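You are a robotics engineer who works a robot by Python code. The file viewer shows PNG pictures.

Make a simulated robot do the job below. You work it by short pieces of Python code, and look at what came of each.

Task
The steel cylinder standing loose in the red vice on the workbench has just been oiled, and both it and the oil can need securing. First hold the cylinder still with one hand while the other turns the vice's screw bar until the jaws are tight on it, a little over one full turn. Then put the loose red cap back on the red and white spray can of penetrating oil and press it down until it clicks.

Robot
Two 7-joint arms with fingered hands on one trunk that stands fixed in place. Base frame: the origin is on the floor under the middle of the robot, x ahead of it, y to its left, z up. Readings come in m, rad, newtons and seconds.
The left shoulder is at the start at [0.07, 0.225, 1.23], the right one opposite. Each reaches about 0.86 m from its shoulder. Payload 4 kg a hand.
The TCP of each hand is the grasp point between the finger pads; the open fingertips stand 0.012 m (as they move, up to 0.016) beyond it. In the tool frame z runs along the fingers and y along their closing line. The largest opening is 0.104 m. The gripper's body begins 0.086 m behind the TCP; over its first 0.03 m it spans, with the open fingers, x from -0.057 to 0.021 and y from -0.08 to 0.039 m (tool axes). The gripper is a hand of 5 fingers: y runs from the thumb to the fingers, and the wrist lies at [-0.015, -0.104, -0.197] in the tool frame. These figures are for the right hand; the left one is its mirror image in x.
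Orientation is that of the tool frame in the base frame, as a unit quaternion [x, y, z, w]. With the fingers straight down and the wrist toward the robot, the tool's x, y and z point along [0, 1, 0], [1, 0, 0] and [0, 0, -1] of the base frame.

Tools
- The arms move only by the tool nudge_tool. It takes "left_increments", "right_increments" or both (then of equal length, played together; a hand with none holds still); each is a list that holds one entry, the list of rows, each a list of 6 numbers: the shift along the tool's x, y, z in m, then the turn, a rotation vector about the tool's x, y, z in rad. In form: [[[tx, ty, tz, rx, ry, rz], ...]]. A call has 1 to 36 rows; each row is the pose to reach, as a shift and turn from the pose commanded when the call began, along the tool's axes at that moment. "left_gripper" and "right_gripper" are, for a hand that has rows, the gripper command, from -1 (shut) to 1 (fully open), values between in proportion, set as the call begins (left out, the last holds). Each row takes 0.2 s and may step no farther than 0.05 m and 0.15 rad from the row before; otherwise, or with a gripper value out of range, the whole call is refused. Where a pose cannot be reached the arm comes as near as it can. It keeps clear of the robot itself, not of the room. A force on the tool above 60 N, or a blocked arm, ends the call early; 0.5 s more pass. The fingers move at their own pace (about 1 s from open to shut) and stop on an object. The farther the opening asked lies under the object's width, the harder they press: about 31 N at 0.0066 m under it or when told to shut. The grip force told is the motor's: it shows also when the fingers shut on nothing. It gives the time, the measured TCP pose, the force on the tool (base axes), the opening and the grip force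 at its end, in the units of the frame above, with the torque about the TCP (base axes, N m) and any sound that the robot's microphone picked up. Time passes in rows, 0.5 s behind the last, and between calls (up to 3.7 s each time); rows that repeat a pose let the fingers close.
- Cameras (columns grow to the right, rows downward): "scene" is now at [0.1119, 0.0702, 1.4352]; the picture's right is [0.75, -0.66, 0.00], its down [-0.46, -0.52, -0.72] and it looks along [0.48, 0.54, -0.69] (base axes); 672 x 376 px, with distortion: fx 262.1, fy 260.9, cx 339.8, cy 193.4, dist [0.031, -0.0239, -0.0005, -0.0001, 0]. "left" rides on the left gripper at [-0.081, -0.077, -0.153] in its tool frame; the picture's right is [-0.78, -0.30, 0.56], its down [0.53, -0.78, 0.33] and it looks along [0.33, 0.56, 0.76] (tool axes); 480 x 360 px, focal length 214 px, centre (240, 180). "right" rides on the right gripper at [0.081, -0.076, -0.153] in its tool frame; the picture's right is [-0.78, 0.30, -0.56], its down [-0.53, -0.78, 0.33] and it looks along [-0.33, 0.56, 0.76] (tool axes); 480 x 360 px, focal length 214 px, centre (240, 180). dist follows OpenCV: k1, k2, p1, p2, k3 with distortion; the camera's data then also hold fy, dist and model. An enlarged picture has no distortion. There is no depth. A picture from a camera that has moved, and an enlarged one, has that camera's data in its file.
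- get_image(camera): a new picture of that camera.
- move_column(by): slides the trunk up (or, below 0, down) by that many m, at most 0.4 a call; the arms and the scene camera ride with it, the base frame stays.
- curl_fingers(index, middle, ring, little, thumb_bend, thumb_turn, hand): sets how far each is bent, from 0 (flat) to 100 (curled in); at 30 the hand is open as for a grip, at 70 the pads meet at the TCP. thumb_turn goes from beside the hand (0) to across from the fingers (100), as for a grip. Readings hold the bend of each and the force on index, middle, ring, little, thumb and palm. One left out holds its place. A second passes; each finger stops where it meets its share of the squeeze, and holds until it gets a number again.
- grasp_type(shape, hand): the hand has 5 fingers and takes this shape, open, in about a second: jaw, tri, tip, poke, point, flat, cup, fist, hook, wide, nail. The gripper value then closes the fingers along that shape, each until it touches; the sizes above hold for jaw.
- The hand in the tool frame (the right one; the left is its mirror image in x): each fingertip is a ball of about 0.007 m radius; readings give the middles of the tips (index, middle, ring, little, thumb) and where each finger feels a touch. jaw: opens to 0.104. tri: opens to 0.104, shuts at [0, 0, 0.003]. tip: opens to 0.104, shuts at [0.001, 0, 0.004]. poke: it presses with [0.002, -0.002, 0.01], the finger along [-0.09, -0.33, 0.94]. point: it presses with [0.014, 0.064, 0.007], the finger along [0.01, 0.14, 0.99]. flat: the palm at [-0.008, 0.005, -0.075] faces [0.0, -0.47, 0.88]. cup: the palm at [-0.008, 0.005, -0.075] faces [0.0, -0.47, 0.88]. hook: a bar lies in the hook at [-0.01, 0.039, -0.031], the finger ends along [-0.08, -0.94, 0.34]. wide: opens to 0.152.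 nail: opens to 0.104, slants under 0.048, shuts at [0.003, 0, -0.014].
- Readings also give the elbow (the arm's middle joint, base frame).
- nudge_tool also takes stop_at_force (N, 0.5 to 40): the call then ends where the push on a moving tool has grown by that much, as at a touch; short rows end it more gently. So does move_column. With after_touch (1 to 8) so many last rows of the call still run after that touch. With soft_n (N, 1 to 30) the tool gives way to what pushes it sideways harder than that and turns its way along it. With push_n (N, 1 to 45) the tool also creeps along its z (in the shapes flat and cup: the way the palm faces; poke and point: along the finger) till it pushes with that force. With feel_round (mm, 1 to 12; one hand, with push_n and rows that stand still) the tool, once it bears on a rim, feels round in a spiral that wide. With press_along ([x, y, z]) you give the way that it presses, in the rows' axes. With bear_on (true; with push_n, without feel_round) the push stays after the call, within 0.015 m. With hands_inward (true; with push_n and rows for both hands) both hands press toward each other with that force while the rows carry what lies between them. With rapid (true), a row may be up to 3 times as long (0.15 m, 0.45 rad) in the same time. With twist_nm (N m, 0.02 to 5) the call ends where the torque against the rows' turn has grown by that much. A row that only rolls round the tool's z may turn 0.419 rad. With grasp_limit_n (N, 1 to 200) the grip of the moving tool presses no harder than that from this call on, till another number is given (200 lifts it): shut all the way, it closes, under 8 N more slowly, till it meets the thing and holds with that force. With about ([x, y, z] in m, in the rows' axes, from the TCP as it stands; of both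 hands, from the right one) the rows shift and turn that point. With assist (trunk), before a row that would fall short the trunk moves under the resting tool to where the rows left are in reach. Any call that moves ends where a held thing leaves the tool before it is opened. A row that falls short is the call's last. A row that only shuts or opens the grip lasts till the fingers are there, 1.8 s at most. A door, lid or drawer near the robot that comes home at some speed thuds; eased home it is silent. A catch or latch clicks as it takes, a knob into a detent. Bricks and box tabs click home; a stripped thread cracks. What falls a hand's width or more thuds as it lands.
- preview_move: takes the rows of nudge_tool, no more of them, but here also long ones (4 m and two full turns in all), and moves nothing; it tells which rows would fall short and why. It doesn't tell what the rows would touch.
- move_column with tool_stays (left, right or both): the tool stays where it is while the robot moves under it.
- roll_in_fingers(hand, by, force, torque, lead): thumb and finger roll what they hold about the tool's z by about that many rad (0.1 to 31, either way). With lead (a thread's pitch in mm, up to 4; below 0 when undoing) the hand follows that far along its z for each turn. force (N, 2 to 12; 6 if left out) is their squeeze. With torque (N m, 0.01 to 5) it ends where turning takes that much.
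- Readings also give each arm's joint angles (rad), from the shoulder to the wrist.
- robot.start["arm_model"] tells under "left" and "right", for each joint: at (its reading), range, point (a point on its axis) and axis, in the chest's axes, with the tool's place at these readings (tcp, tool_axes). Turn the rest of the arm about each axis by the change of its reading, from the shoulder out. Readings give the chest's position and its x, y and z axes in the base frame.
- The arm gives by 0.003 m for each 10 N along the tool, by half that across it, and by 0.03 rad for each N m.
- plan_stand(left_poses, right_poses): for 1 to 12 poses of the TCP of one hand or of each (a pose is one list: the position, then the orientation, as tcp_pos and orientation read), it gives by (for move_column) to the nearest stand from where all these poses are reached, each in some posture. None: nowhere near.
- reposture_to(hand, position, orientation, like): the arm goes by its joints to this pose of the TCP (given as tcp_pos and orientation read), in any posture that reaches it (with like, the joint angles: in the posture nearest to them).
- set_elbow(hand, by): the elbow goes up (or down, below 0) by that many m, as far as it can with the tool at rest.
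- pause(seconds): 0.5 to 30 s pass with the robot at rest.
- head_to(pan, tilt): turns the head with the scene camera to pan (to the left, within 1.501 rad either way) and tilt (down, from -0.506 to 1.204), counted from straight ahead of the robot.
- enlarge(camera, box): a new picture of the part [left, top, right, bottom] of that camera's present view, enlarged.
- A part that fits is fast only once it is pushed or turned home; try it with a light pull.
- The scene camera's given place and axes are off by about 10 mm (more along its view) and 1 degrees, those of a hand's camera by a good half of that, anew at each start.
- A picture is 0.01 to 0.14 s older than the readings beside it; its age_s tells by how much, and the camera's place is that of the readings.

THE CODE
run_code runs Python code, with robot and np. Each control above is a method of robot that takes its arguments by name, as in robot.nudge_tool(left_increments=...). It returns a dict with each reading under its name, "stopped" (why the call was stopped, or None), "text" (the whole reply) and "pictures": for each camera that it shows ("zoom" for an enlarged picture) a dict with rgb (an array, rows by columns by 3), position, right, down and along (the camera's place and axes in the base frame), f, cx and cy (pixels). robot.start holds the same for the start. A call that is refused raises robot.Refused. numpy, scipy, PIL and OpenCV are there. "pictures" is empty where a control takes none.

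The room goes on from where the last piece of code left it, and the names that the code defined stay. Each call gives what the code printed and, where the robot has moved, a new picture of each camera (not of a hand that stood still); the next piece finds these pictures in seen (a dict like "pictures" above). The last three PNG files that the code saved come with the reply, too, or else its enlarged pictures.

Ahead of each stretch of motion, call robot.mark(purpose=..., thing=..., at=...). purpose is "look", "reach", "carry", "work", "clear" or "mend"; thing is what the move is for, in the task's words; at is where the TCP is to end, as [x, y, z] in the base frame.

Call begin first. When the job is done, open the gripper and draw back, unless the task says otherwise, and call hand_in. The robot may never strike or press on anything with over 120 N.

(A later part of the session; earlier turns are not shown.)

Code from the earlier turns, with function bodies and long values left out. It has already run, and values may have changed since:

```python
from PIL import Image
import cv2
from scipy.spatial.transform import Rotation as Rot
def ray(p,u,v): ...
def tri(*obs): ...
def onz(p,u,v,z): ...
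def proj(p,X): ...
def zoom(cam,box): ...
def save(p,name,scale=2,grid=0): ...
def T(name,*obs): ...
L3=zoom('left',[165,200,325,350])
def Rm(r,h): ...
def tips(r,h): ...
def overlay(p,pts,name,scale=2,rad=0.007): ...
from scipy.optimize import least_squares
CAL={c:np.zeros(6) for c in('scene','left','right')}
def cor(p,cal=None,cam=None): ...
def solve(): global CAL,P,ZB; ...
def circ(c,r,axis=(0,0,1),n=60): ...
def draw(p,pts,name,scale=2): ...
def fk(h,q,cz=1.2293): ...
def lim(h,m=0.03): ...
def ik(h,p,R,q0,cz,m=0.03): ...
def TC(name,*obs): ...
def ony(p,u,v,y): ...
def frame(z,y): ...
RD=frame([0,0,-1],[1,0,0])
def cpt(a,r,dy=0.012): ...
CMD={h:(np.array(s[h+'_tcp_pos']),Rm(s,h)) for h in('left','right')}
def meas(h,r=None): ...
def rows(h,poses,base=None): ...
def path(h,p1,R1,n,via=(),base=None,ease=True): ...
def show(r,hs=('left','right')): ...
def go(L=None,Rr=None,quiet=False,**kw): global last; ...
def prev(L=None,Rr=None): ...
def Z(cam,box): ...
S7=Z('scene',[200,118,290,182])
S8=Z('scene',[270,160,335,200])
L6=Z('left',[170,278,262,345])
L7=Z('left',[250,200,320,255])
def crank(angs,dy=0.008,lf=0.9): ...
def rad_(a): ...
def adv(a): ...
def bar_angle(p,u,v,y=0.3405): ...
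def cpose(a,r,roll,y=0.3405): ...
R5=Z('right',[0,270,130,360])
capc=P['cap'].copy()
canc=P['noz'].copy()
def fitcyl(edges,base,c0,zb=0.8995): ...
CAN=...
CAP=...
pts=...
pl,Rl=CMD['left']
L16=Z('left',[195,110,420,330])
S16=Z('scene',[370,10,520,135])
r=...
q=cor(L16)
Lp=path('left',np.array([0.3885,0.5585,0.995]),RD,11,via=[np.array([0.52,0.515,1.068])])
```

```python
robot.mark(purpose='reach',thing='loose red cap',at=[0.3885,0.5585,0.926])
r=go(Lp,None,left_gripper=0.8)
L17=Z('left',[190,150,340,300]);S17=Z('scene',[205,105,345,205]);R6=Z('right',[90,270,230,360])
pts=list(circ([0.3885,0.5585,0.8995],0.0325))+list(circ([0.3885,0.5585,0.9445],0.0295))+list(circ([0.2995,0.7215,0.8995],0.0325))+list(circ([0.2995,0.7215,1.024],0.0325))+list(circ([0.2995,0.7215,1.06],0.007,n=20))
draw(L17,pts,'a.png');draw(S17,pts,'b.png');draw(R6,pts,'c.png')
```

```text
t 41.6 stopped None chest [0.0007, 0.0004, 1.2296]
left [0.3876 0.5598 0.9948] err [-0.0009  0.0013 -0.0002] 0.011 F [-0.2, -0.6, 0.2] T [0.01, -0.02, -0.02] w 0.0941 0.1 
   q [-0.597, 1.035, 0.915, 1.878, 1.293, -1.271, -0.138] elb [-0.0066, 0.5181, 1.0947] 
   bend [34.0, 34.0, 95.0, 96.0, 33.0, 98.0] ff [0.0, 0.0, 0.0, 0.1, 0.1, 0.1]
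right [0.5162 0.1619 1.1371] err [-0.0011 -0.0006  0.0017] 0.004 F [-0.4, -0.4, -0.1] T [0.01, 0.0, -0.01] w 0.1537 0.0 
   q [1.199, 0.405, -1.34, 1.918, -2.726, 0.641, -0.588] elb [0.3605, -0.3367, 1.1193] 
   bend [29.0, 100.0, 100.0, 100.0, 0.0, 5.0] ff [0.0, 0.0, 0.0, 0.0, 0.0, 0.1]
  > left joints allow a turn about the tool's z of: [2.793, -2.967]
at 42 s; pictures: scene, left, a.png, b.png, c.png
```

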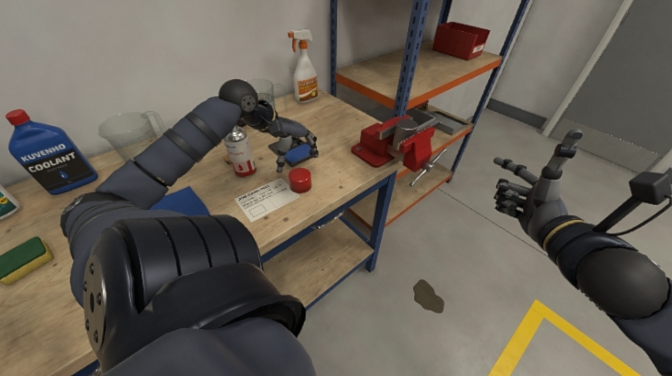

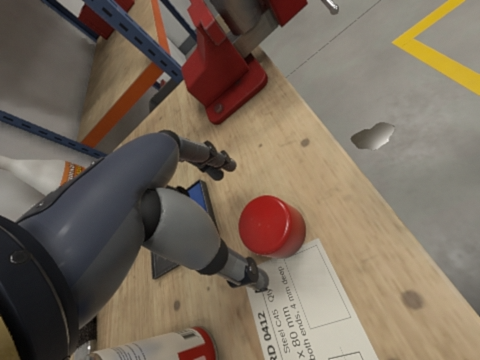

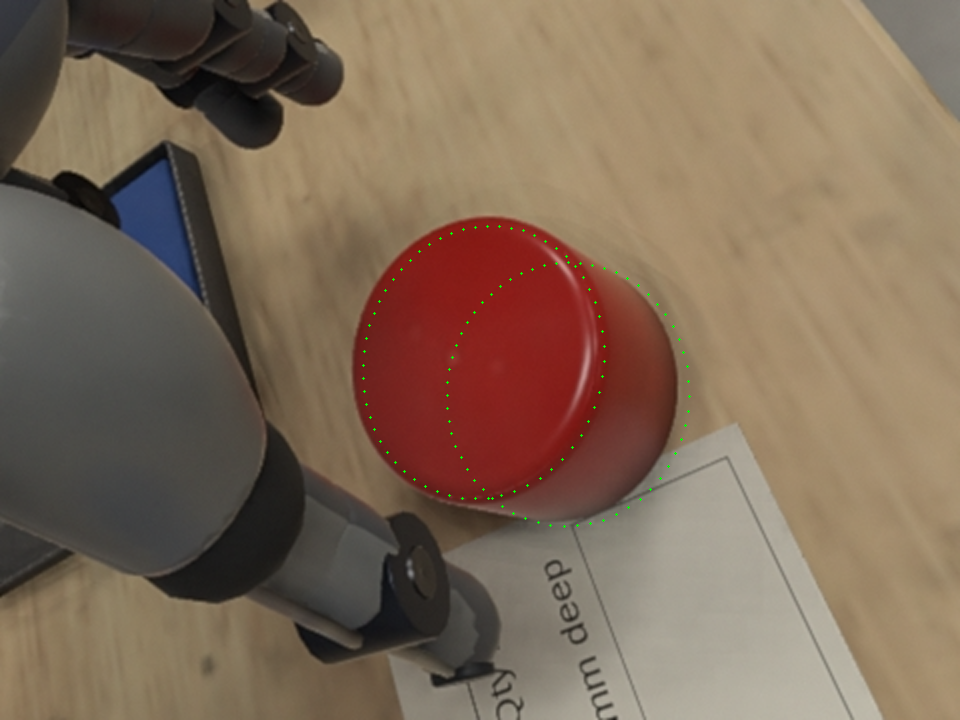

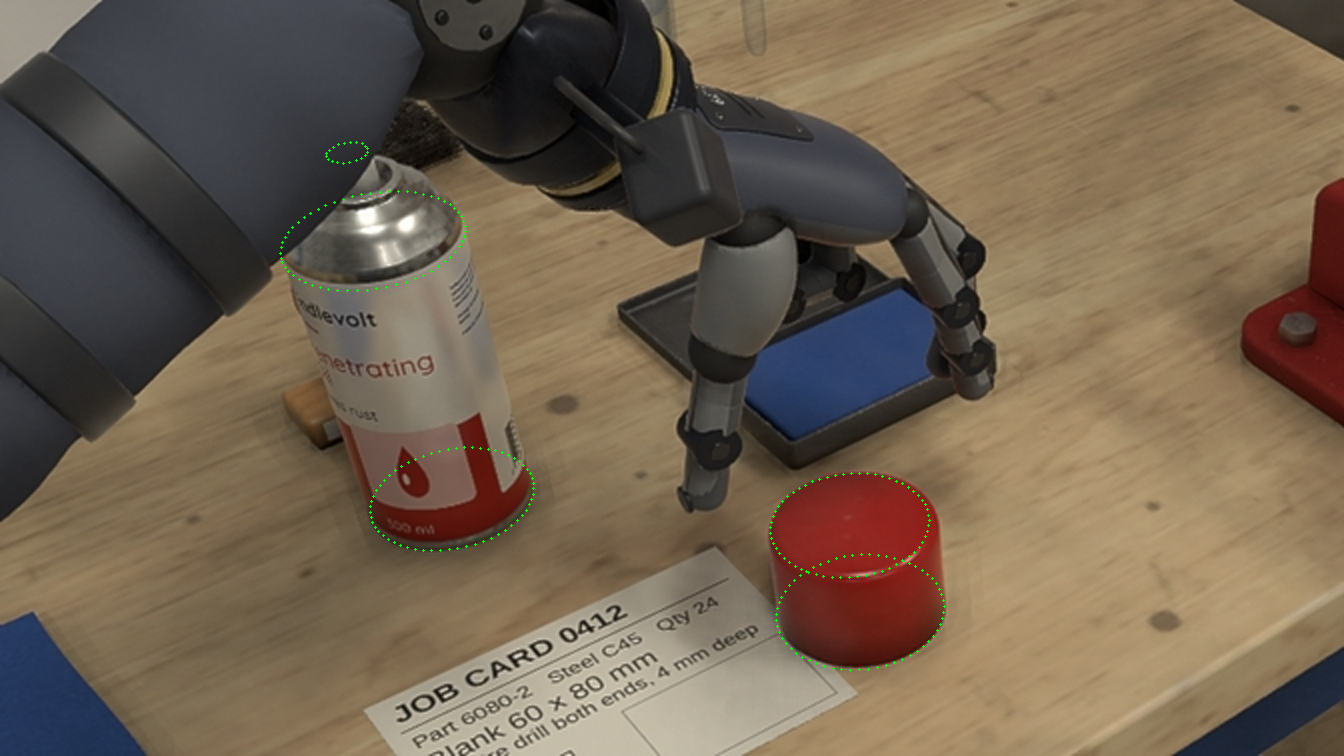

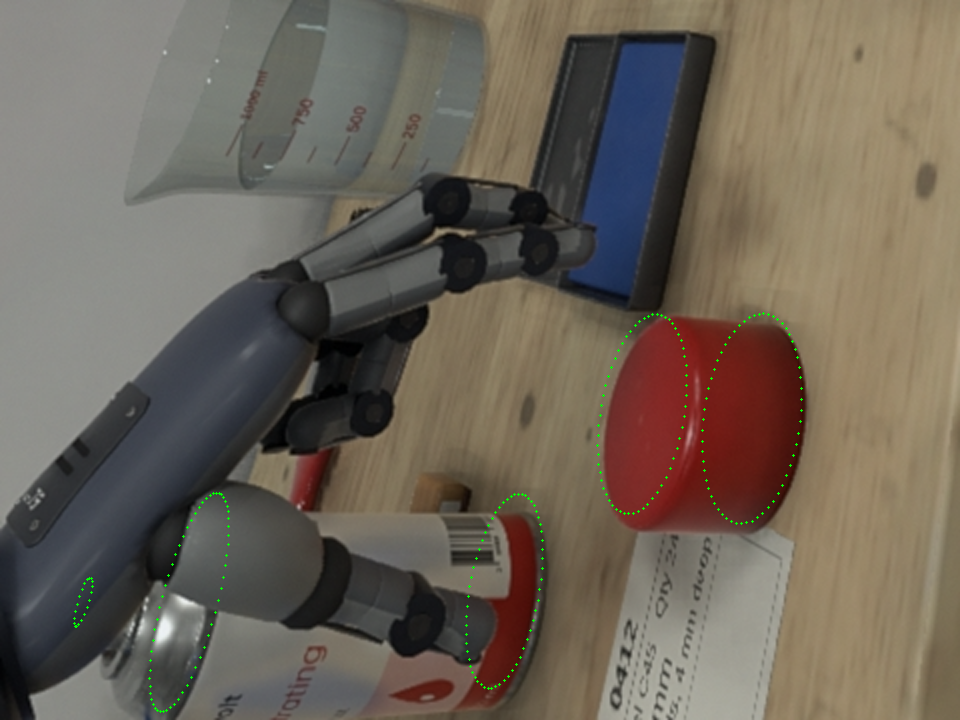

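```python
p,R=meas('left');print(Rot.from_matrix(R@RD.T).as_rotvec())
CMD['left']=(p,R)
Lp=path('left',np.array([0.3890,0.5600,0.927]),RD,5)
r=go(Lp,None)
if not r['stopped']:
    L18=Z('left',[180,130,330,310])
    r=go([CMD['left']]*3,None,left_gripper=-1,grasp_limit_n=26)
    print(Rot.from_matrix(meas('left')[1]@RD.T).as_rotvec(),r['left_fingertips'])
    sg=r
    L19=Z('left',[180,130,330,310]);S19=Z('scene',[250,140,350,205]);R7=Z('right',[140,280,240,355])
    save(L19,'a.png');save(S19,'b.png');save(R7,'c.png')
```

```text
[ 0.0028 -0.0057 -0.0085]
t 42.9 stopped None chest [0.0007, 0.0011, 1.2252]
left [0.3923 0.5596 0.9263] err [ 0.0033 -0.0004 -0.0007] 0.008 F [0.6, 0.1, -0.1] T [0.01, 0.02, -0.03] w 0.0941 0.0 
   q [-0.607, 1.002, 0.757, 1.822, 1.239, -1.105, -0.164] elb [-0.0134, 0.5092, 1.0816] 
   bend [34.0, 34.0, 95.0, 96.0, 33.0, 98.0] ff [0.0, 0.0, 0.1, 0.0, 0.0, 0.0]
right [0.5165 0.1619 1.137 ] err [-0.0008 -0.0006  0.0016] 0.004 F [-0.4, 0.2, 0.1] T [0.01, 0.0, 0.0] w 0.1537 0.0 
   q [1.208, 0.405, -1.339, 1.92, -2.717, 0.644, -0.588] elb [0.362, -0.3376, 1.1199] 
   bend [29.0, 100.0, 100.0, 100.0, 0.0, 5.0] ff [0.0, 0.0, 0.0, 0.1, 0.0, 0.1]
  > left joints allow a turn about the tool's z of: [2.967, -2.793]
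t 45.2 stopped None chest [0.0007, 0.001, 1.2252]
left [0.3924 0.5594 0.9267] err [ 0.0034 -0.0006 -0.0003] 0.005 F [0.0, 0.5, -0.5] T [0.01, 0.0, -0.02] w 0.0542 26.1 
   q [-0.607, 1.0, 0.759, 1.824, 1.239, -1.105, -0.164] elb [-0.0134, 0.5092, 1.0816] 
   bend [49.0, 49.0, 99.0, 99.0, 48.0, 100.0] ff [11.5, 12.8, 0.0, 0.0, 24.3, 0.2]
right [0.5165 0.1618 1.1369] err [-0.0008 -0.0007  0.0015] 0.004 F [0.0, 0.2, -0.2] T [0.0, -0.01, 0.02] w 0.1537 0.1 
   q [1.208, 0.405, -1.339, 1.92, -2.717, 0.644, -0.588] elb [0.362, -0.3376, 1.1199] 
   bend [29.0, 100.0, 100.0, 100.0, 0.0, 5.0] ff [0.0, 0.0, 0.0, 0.1, 0.0, 0.0]
  > left joints allow a turn about the tool's z of: [2.967, -2.793]
[0.     0.0028 0.0042] [[-0.008, 0.0344, 0.0044], [0.0101, 0.034, 0.0038], [0.0249, -0.007, -0.0604], [0.036, -0.0079, -0.0654], [0.0005, -0.0398, 0.0035]]
at 45 s; pictures: scene, left, a.png, b.png, c.png
```

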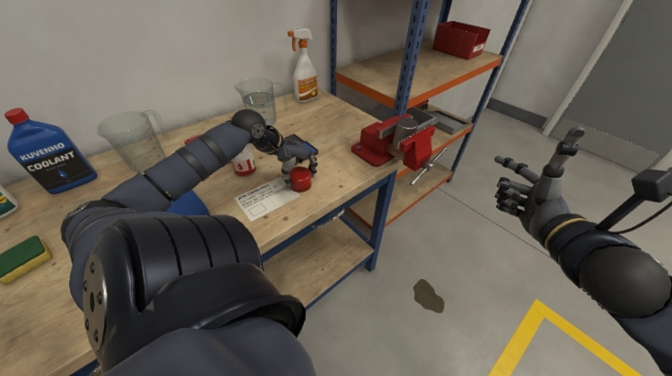

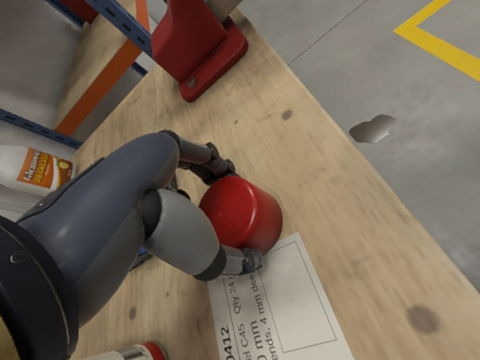

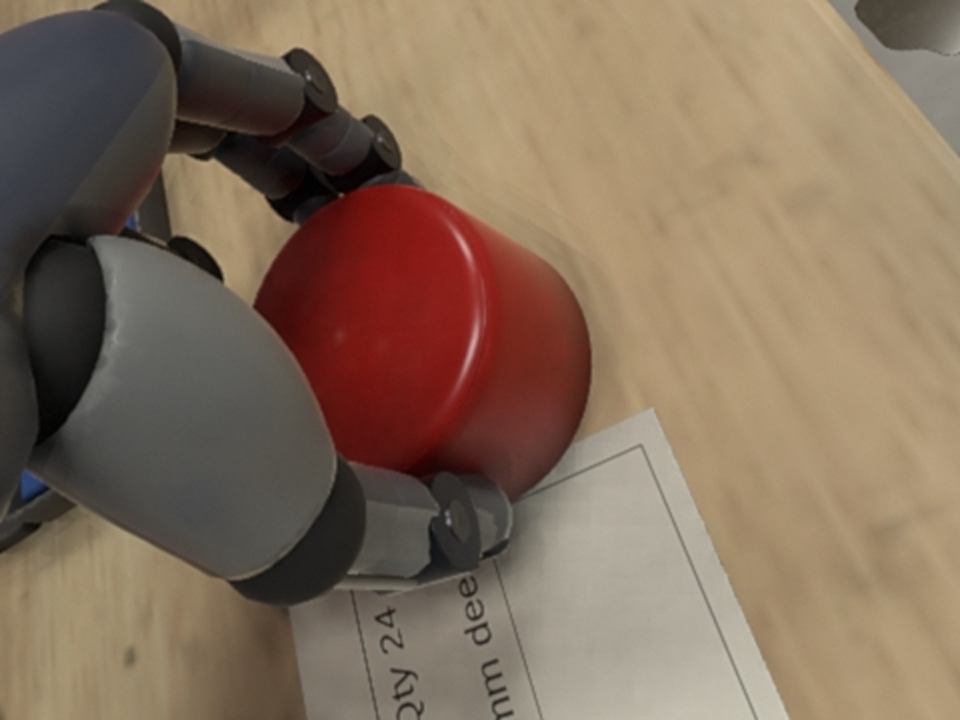

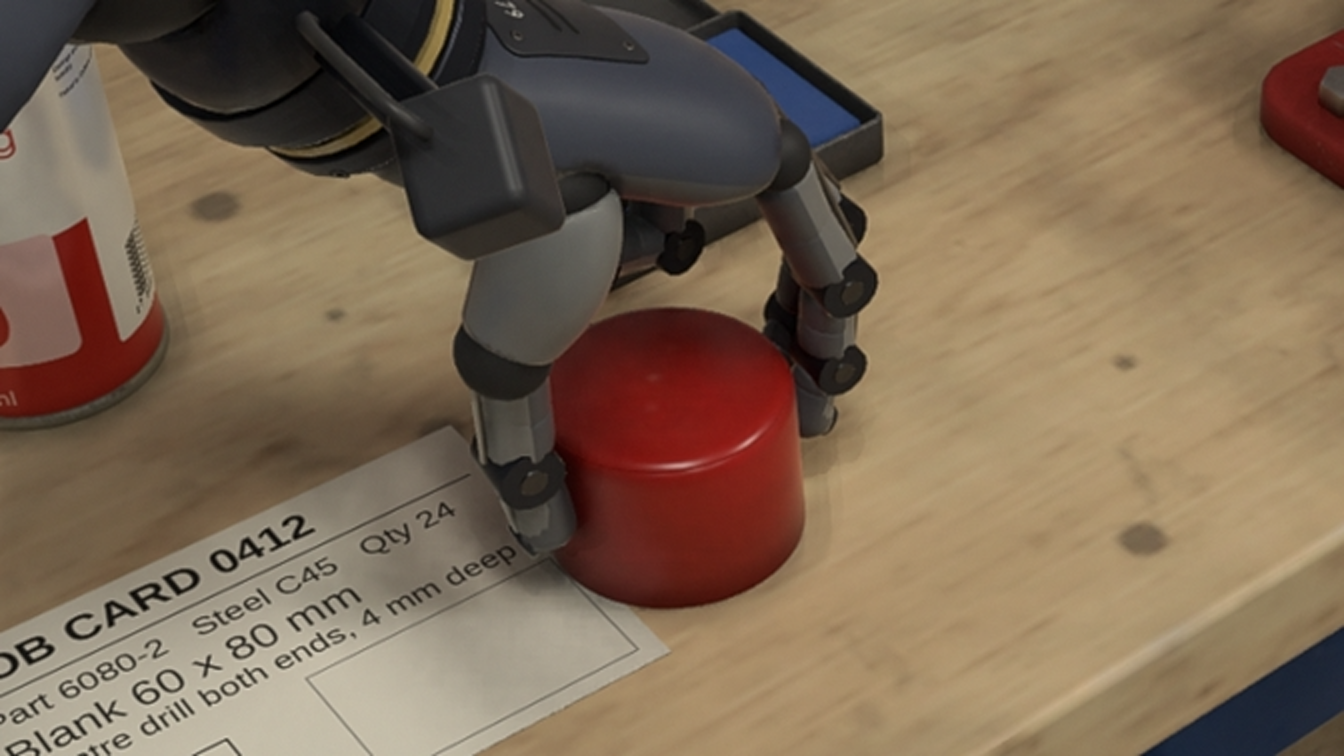

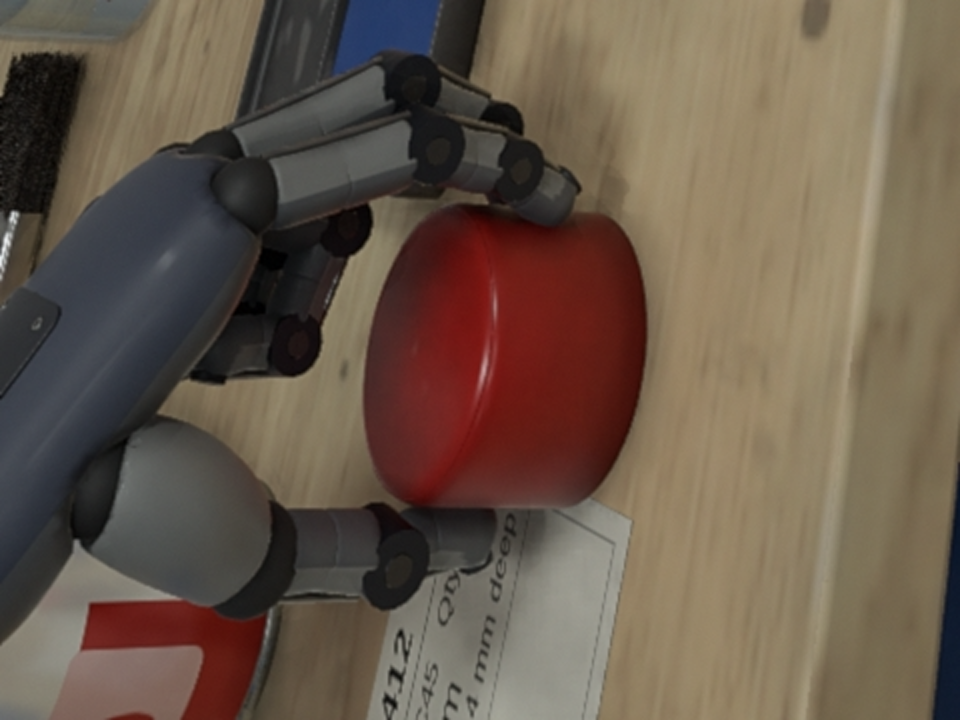

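```python
pG,RG=meas('left',sg)
CMD['left']=(pG,RG)
robot.mark(purpose='carry',thing='red cap, onto the spray can of penetrating oil',at=[0.302,0.721,1.052])
Lp=path('left',np.array([0.358,0.695,1.110]),RG,10,via=[np.array([0.392,0.568,0.995]),np.array([0.385,0.625,1.082])])
r=go(Lp,None)
sc=r
L20=Z('left',[180,130,330,310]);L21=Z('left',[210,260,343,360]);S21=Z('scene',[195,85,315,185]);R8=Z('right',[50,270,180,360])
pts=list(circ([0.2995,0.7215,0.8995],0.0325))+list(circ([0.2995,0.7215,1.024],0.0325))+list(circ([0.2995,0.7215,1.06],0.007,n=20))
draw(L21,pts,'a.png');draw(S21,pts,'b.png');draw(R8,pts,'c.png')
```

```text
t 47.6 stopped None chest [-0.0006, 0.0007, 1.2277]
left [0.358  0.6951 1.1087] err [ 0.      0.0001 -0.0013] 0.006 F [0.3, 0.1, 1.0] T [0.02, 0.01, 0.0] w 0.0524 26.0 
   q [-0.508, 1.274, 1.176, 1.346, 1.454, -1.553, -0.492] elb [0.037, 0.5471, 1.1562] 
   bend [49.0, 49.0, 100.0, 100.0, 51.0, 100.0] ff [12.4, 13.4, 0.0, 0.0, 25.5, 0.0]
right [0.5165 0.162  1.1369] err [-0.0008 -0.0005  0.0015] 0.004 F [-0.1, 0.0, -0.5] T [0.01, -0.02, 0.0] w 0.1537 0.1 
   q [1.204, 0.405, -1.339, 1.92, -2.721, 0.642, -0.588] elb [0.3601, -0.3345, 1.1231] 
   bend [29.0, 100.0, 100.0, 100.0, 0.0, 5.0] ff [0.1, 0.0, 0.0, 0.0, 0.0, 0.0]
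  > left joints allow a turn about the tool's z of: [1.222, -2.094]
at 48 s; pictures: scene, left, a.png, b.png, c.png
```

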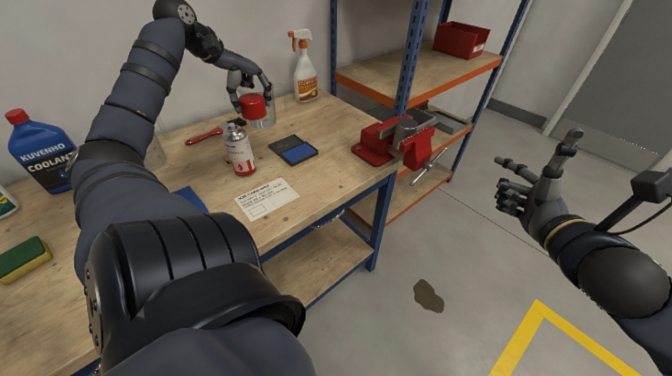

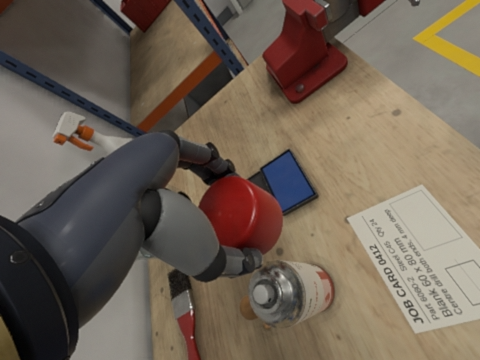

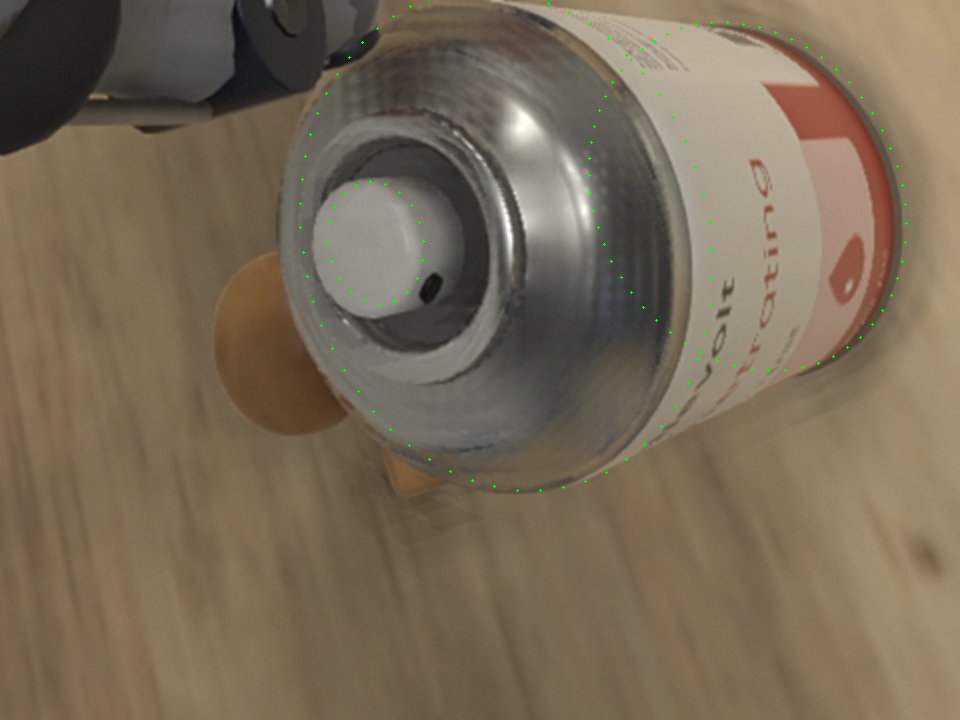

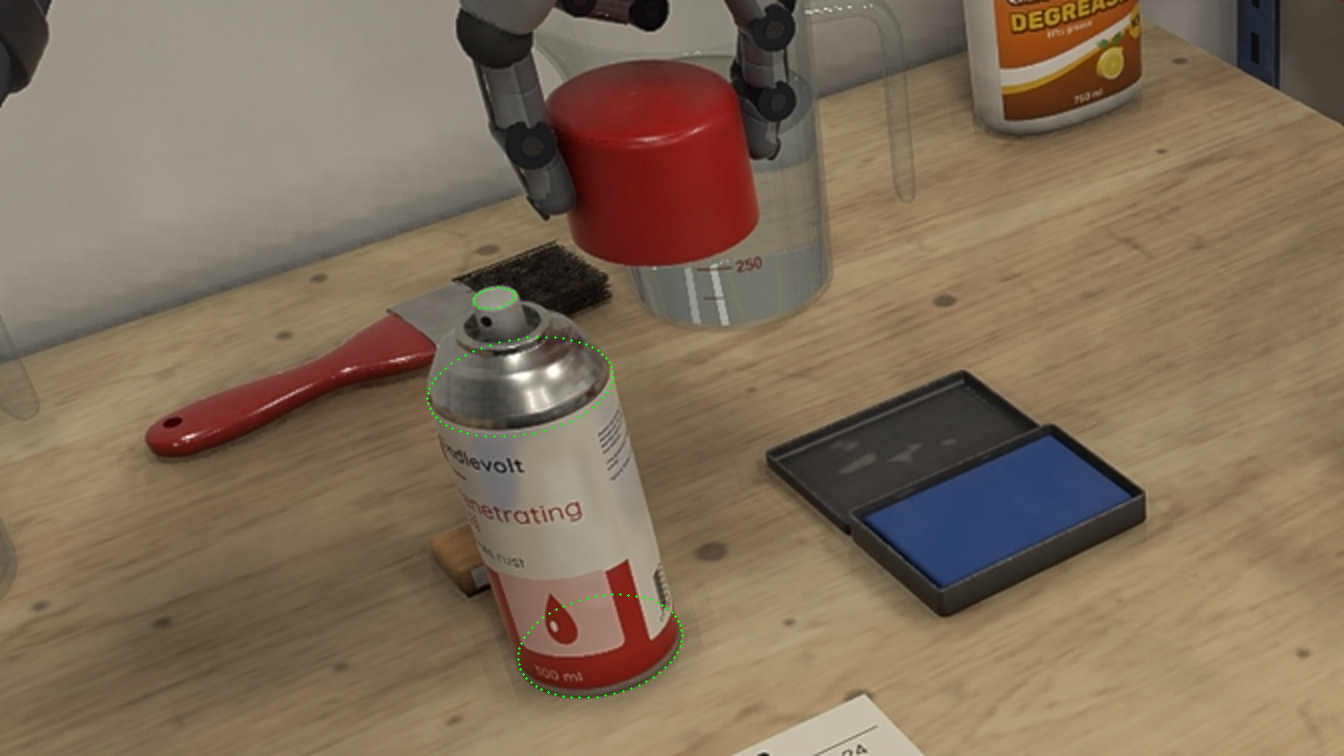

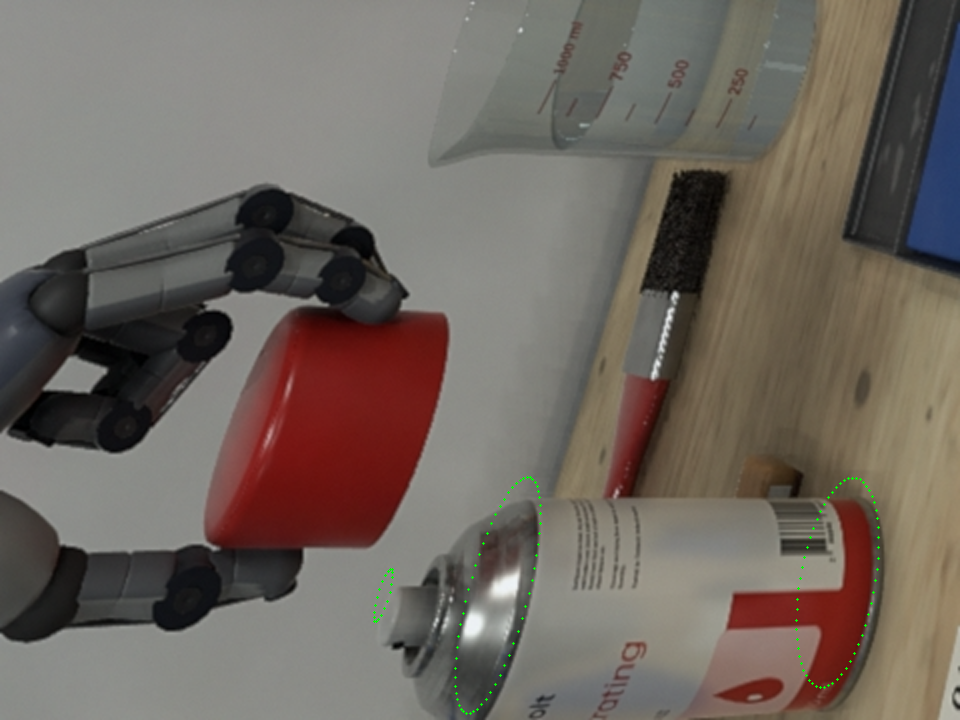

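```python
for nm,obs in dict(noz=[(L21,366,247),(L6,115,422),(S7,519,88),(S21,496,298)],nozhole=[(L21,431,289),(L6,172,460),(S7,505,125),(S21,487,322)],label=[(L21,764,84),(L6,661,217),(S7,724,493),(S21,629,559)],drop=[(L21,849,287),(L6,748,415),(S7,609,598),(S21,555,627)]).items():
    P[nm]=TC(nm,*obs);TC('   left only',*obs[:2])
CAN=fitcyl([(S7,440,325),(S7,510,530),(S7,712,245),(S7,778,510),(L6,330,159),(L6,600,136),(L6,360,618),(L6,640,530),(L21,560,7),(L21,700,22),(L21,640,453),(L21,780,381)],[(S7,660,708),(L6,864,310),(L6,820,455),(L21,903,230),(L21,850,75),(L21,860,340)],canc)
# right camera, as it stands now
tl=tips(sc,'left')
obs=[(R8,398,645,P['nozhole']),(R8,730,593,P['label']),(R8,762,690,P['drop']),(R8,378,301,tl[0]),(R6,794,543,P['card2']),(R6,926,180,P['knot1']),(R6,859,53,P['knot2']),(R6,690,34,P['pad2']),(R6,618,34,P['pad1'])]
def f(c):
    r=list((c[:3]-CAL['right'][:3])/0.01)+list((c[3:]-CAL['right'][3:])/0.004)
    for p,u,v,X in obs:
        q=cor(p,{'right':c});r+=list((proj(q,X)-[u/2,v/2])/p['f']/0.0015)
    return np.array(r)
o=least_squares(f,CAL['right'],loss='soft_l1');print(o.x,o.fun.round(1));CAL['right2']=o.x
for p in(R6,R7,R8):p['cam']='right2'
save(L20,'a.png')
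```

```text
noz [0.3002 0.7235 1.0588] [0.0008, 0.0004, 0.0002, 0.0005]
   left only [0.2999 0.7232 1.0595] [0.0005, 0.0005]
nozhole [0.2933 0.7187 1.054 ] [0.0008, 0.0002, 0.0002, 0.0004]
   left only [0.2931 0.7194 1.0532] [0.0004, 0.0004]
label [0.3101 0.6924 0.9559] [0.0007, 0.0003, 0.0002, 0.0006]
   left only [0.3099 0.6925 0.9559] [0.0005, 0.0005]
drop [0.2775 0.6998 0.9347] [0.0007, 0.0004, 0.0003, 0.0005]
   left only [0.2774 0.7001 0.9342] [0.0005, 0.0005]
[0.2992 0.7215 0.0321] [ 0.1  0.4  0.4 -0.7  0.6  0.2 -0.5 -0.1 -0.6 -0.1  0.  -0.1  0.  -0.1  0.  -0.1  0.9  0.3]
[0.0101 0.0032 0.0098 0.0047 0.0015 0.0034] [ 0.6 -0.1  0.6  0.   0.2  0.3  0.9 -2.3  1.9 -1.9 -2.2  0.8 -1.7  0.3  0.6  0.4  0.3 -0.2  0.2  0.1 -1.4  0.7 -0.2  0.3]
at 48 s; pictures: a.png
```

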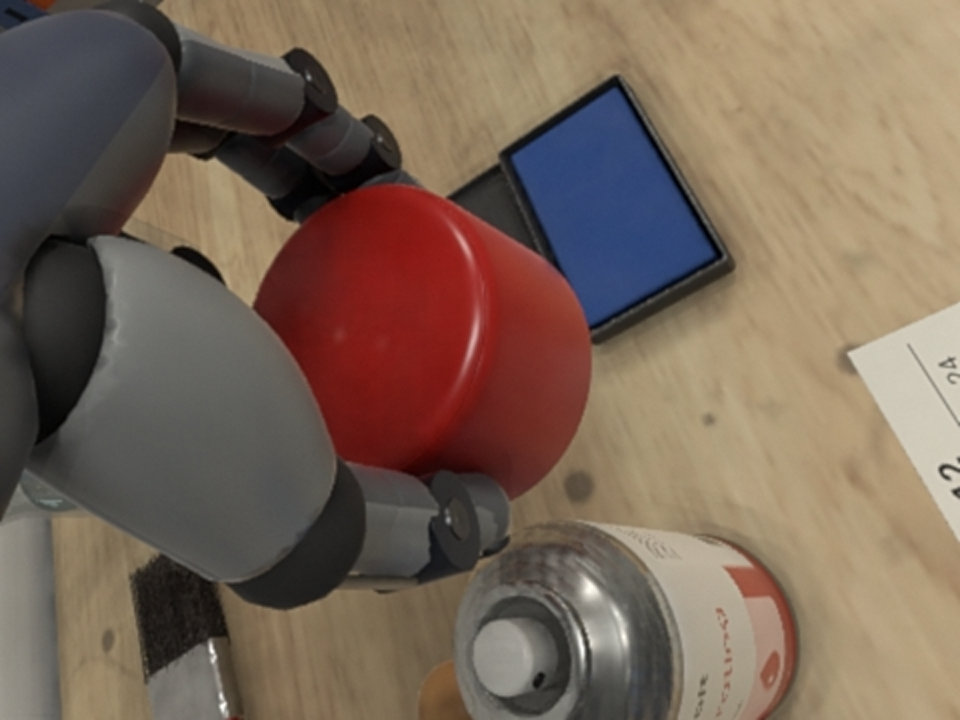

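```python
from scipy.spatial import ConvexHull
def redcontour(p,seed):
    im=cv2.resize(np.ascontiguousarray(p['rgb']).astype(np.uint8),None,fx=2,fy=2,interpolation=cv2.INTER_CUBIC).astype(float)
    sc_=(im[...,0]-im[...,1])/(im[...,0]+im[...,1]+20)
    m=(cv2.GaussianBlur(sc_,(0,0),1.0)>0.25).astype(np.uint8)
    n,lab=cv2.connectedComponents(m);m=(lab==lab[seed[1],seed[0]]).astype(np.uint8)
    c=max(cv2.findContours(m,cv2.RETR_EXTERNAL,cv2.CHAIN_APPROX_NONE)[0],key=len)[:,0,:]
    return (c[::6]+0.5)/2
def capmodel(c,tilt,r0,r1,H,n=90):
    a=np.array([tilt[0],tilt[1],1.]);a/=np.linalg.norm(a);f=0.004
    pts=[circ(c,r0,a,n)]+[circ(c+a*(H-f+f*np.sin(t)),r1-f+f*np.cos(t),a,n) for t in(0,0.4,0.8,1.2,1.57)]
    return np.vstack(pts)
def projN(q,X):
    d=X-q['position'];z=d@q['along'];return np.stack([q['f']*(d@q['right'])/z+q['cx'],q['f']*(d@q['down'])/z+q['cy']],1)
def sdist(q,X,C):
    E=ConvexHull(projN(q,X)).equations;return (C@E[:,:2].T+E[:,2]).max(1)*((X.mean(0)-q['position'])@q['along'])/q['f']
def fitcap(views,c0,fixshape=None):
    V=[(cor(p),redcontour(p,sd),w) for p,sd,w in views]
    def f(x):
        X=capmodel(x[:3],x[3:5],*x[5:8]);r=[w*sdist(q,X,C)/0.0003 for q,C,w in V]
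        return np.concatenate(r+[(x[5:8]-[0.0322,0.0312,0.045])/(0.0001 if fixshape else 0.0007)])
    o=least_squares(f,[*c0,0,0,0.0322,0.0312,0.045],loss='cauchy',x_scale=[.001]*3+[.02]*2+[.001]*3);return o.x,V
pc,Rc=meas('left',sc)
c0=pc+[-0.002,0,-0.027]
for nm,views in dict(L=[(L20,(400,330),1)],LS=[(L20,(400,330),1),(S21,(660,200),.7)],LSR=[(L20,(400,330),1),(S21,(660,200),.7),(R8,(340,440),.5)]).items():
    x,V=fitcap(views,c0,fixshape=(nm=='L'));print(nm,x,'offset',x[:3]-pc)
    if nm=='LS':xc=x
print('hand tilt now',Rot.from_matrix(Rc@RD.T).as_rotvec(),'at grip',Rot.from_matrix(RG@RD.T).as_rotvec())
X=capmodel(xc[:3],xc[3:5],*xc[5:8],n=50)
draw(L20,X[:100],'a.png');draw(S21,X[:100],'b.png');draw(R8,list(X[:100])+list(circ([0.2998,0.7228,1.026],0.032))+list(circ([0.2998,0.7228,1.059],0.007,n=20)),'c.png')
```

```text
L [0.3547 0.6939 1.084  0.0364 0.0433 0.0303 0.0312 0.045 ] offset [-0.0033 -0.0012 -0.0247]
LS [0.3578 0.6954 1.0775 0.0701 0.0773 0.0309 0.031  0.0476] offset [-0.0002  0.0003 -0.0312]
LSR [0.3577 0.696  1.0776 0.0038 0.1094 0.0313 0.0345 0.045 ] offset [-0.0003  0.0009 -0.0311]
hand tilt now [-0.0057  0.0028  0.0042] at grip [0.     0.0028 0.0042]
at 48 s; pictures: a.png, b.png, c.png
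```

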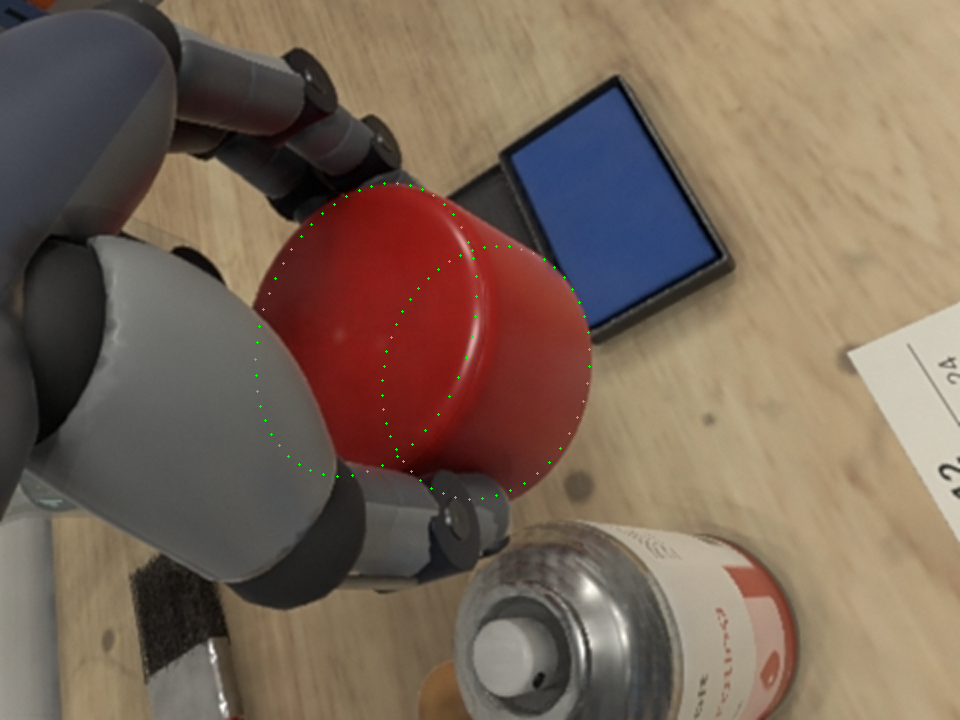

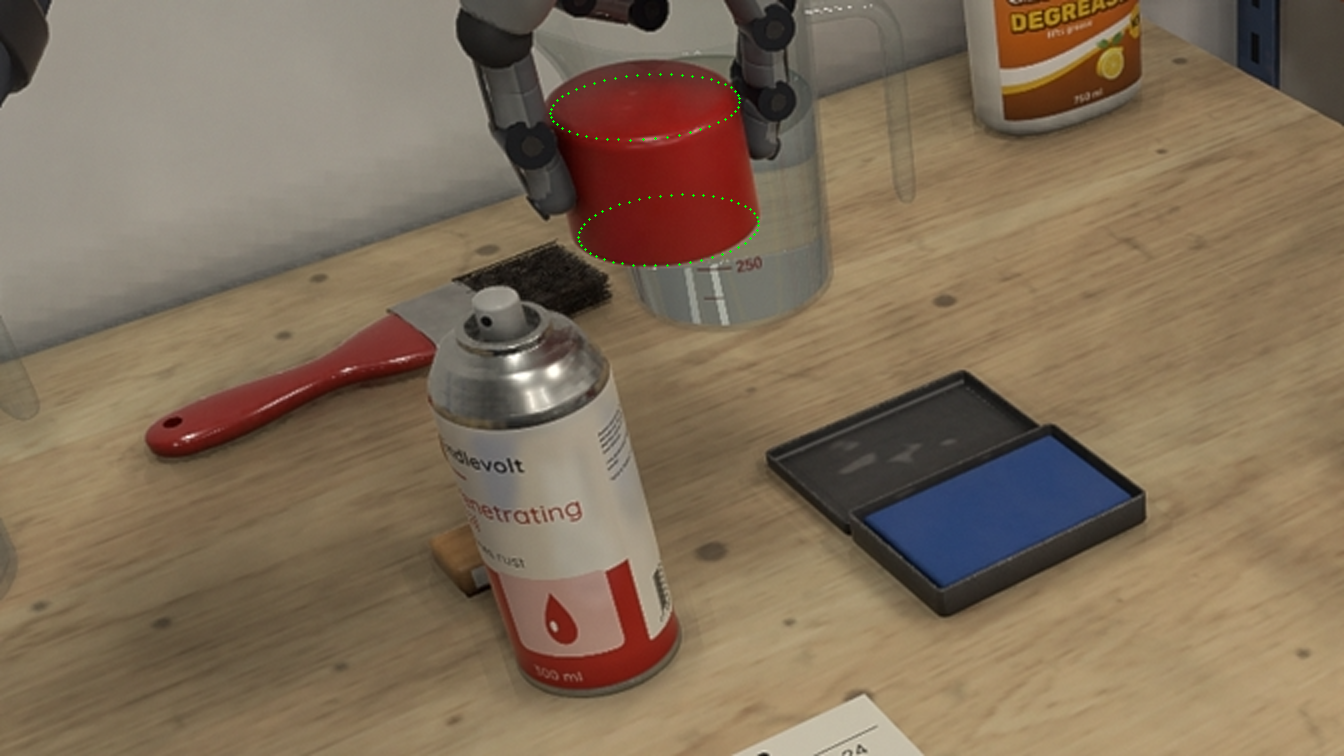

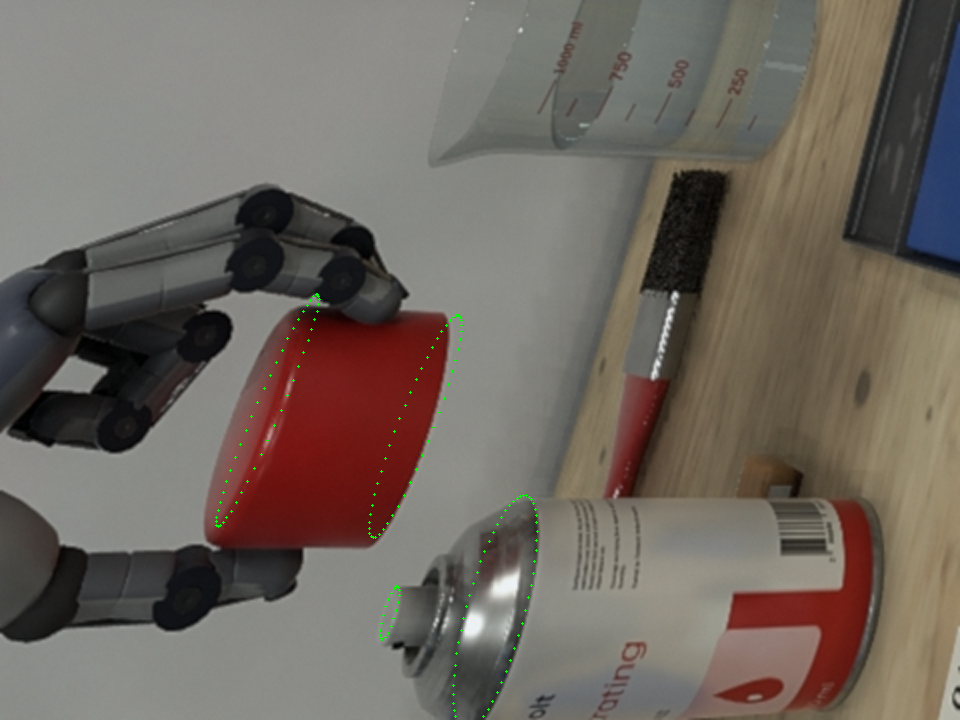

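```python
man={'L':(L20,[(395,184),(480,221),(540,256),(570,283),(590,345),(587,400),(565,452),(525,492),(270,270),(300,228),(345,197)]),
'S':(S21,[(655,60),(600,69),(710,70),(551,97),(573,240),(600,258),(655,265),(720,252),(757,226),(754,175)]),
'R':(R8,[(420,312),(447,325),(438,400),(405,490),(375,544),(330,547),(240,547),(206,520),(230,425),(280,325),(310,308)])}
def fit2(keys,free_tilt=False):
    V=[(cor(man[k][0]),np.array(man[k][1])/2) for k in keys]
    def f(x):
        X=capmodel(x[:3],x[3:5],*x[5:8]);r=[sdist(q,X,C)/(0.0003 if k=='L' else 0.0007) for (q,C),k in zip(V,keys)]
        return np.concatenate(r+[(x[5:8]-[0.0322,0.0315,0.045])/0.001,(x[3:5]-[0,0.0057])/(0.1 if free_tilt else 0.002),[(x[2]-c0[2])/0.001]])
    o=least_squares(f,[*c0,0,0,0.0322,0.0312,0.045],loss='soft_l1',x_scale=[.001]*3+[.02]*2+[.001]*3);print(keys,free_tilt,o.x,'off',o.x[:3]-pc,round(o.cost,1));return o.x
for k in('L','LS','LSR'):
    for ft in(False,True):xx=fit2(k,ft)
xc=fit2('LSR',False)
X=capmodel(xc[:3],xc[3:5],*xc[5:8],n=50)
draw(L20,X[:100],'a.png');draw(R8,X[:100],'b.png')
Image.fromarray(cv2.resize((0.5*L18['rgb']+0.5*L19['rgb']).astype(np.uint8),None,fx=2,fy=2)).save('c.png')
```

```text
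L False [0.3568 0.6963 1.0817 0.0001 0.0057 0.0322 0.0316 0.0447] off [-0.0012  0.0012 -0.027 ] 1.5
L True [0.3564 0.6961 1.0817 0.0298 0.0241 0.0322 0.0314 0.0448] off [-0.0016  0.001  -0.027 ] 1.1
LS False [0.3577 0.697  1.0807 0.0002 0.0057 0.0328 0.0316 0.0445] off [-0.0003  0.0019 -0.028 ] 4.7
LS True [0.3573 0.6972 1.0807 0.0359 0.0011 0.033  0.0311 0.0448] off [-0.0007  0.0021 -0.028 ] 3.8
LSR False [ 0.3572  0.6965  1.0808 -0.      0.0058  0.0323  0.0319  0.0445] off [-0.0008  0.0014 -0.0279] 10.5
LSR True [ 0.3572  0.6964  1.0806 -0.0015  0.0138  0.0322  0.032   0.0447] off [-0.0008  0.0013 -0.0281] 10.4
LSR False [ 0.3572  0.6965  1.0808 -0.      0.0058  0.0323  0.0319  0.0445] off [-0.0008  0.0014 -0.0279] 10.5
at 48 s; pictures: a.png, b.png, c.png
```

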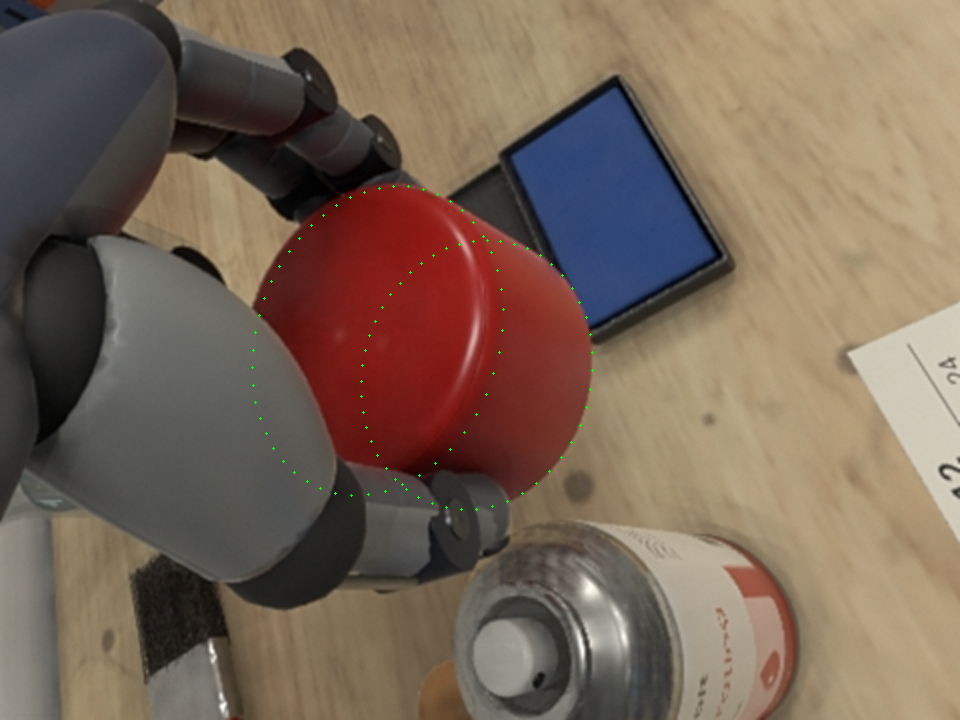

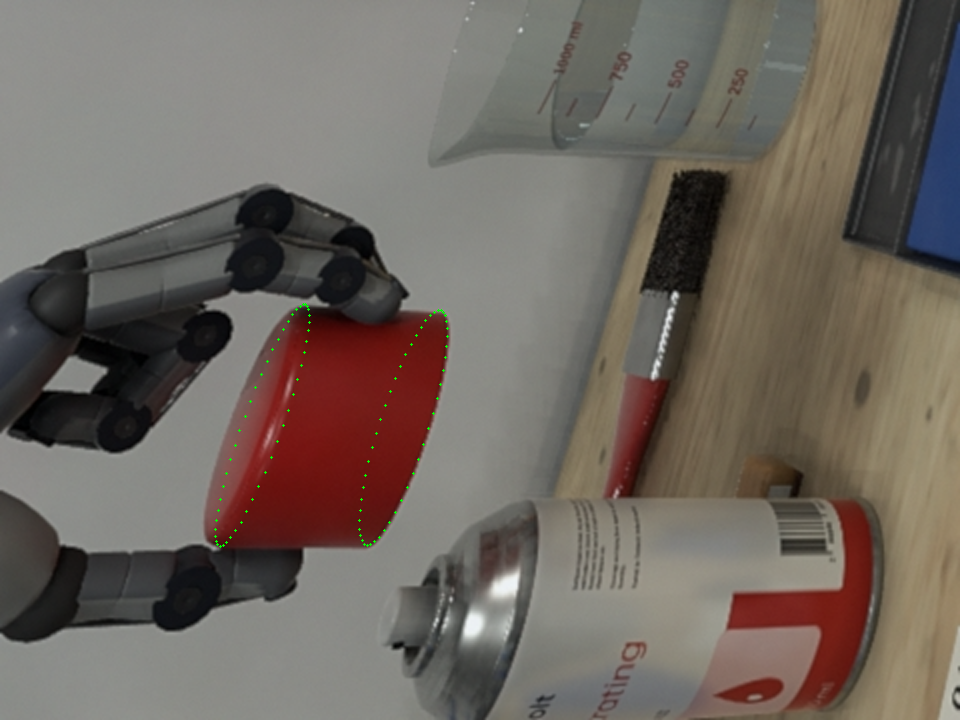

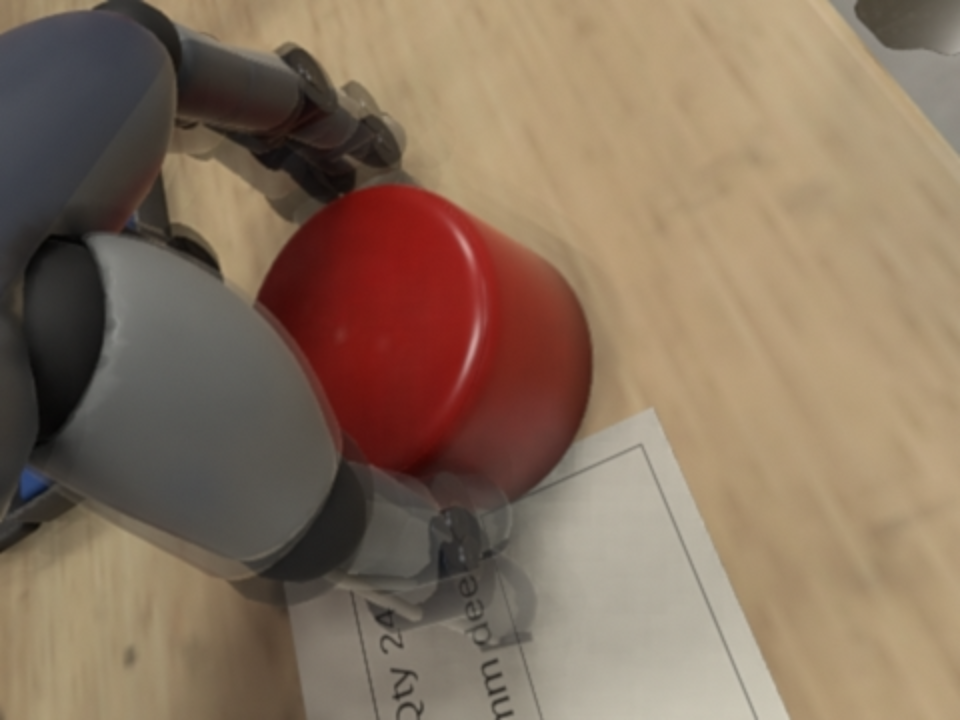

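```python
CMD['left']=(pc,Rc)
tx,ty=0.3009,0.7217
Lp=[(np.array(p),RG) for p in([0.350,0.6995,1.109],[0.333,0.708,1.108],[0.316,0.716,1.106],[0.305,0.7203,1.101],[tx,ty,1.092],[tx,ty,1.080],[tx,ty,1.072],[tx,ty,1.069])]
r=go(Lp,None)
sd_=r
L22=Z('left',[180,130,340,310]);S22=Z('scene',[195,100,285,185]);R9=Z('right',[70,290,180,360]);R9['cam']='right2'
p,R=meas('left');print(Rot.from_matrix(R@RG.T).as_rotvec())
pts=list(circ(p+[-0.001,0.0013,-0.0277],0.0323))+list(circ([0.2999,0.723,1.026],0.032))+list(circ([0.2999,0.723,0.8995],0.032))
draw(L22,pts,'a.png');draw(S22,pts,'b.png');draw(R9,pts,'c.png')
```

```text
t 49.7 stopped None chest [-0.0001, 0.001, 1.2258]
left [0.2997 0.7229 1.0685] err [-0.0012  0.0012 -0.0005] 0.006 F [0.5, 0.5, -0.8] T [0.02, -0.01, -0.01] w 0.0521 26.3 
   q [-0.534, 1.141, 1.29, 1.33, 1.391, -1.607, -0.649] elb [0.0133, 0.5328, 1.1219] 
   bend [49.0, 49.0, 100.0, 100.0, 50.0, 100.0] ff [11.7, 13.1, 0.0, 0.0, 24.6, 0.0]
right [0.5165 0.1618 1.137 ] err [-0.0008 -0.0007  0.0016] 0.004 F [0.5, 0.3, -0.3] T [0.02, -0.03, 0.02] w 0.1537 0.0 
   q [1.208, 0.405, -1.339, 1.92, -2.717, 0.644, -0.588] elb [0.3617, -0.3382, 1.1197] 
   bend [29.0, 100.0, 100.0, 100.0, 0.0, 5.0] ff [0.0, 0.0, 0.0, 0.0, 0.0, 0.1]
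  > left joints allow a turn about the tool's z of: [1.222, -2.094]
[ 0.0042  0.0043 -0.0014]
at 50 s; pictures: scene, left, a.png, b.png, c.png
```

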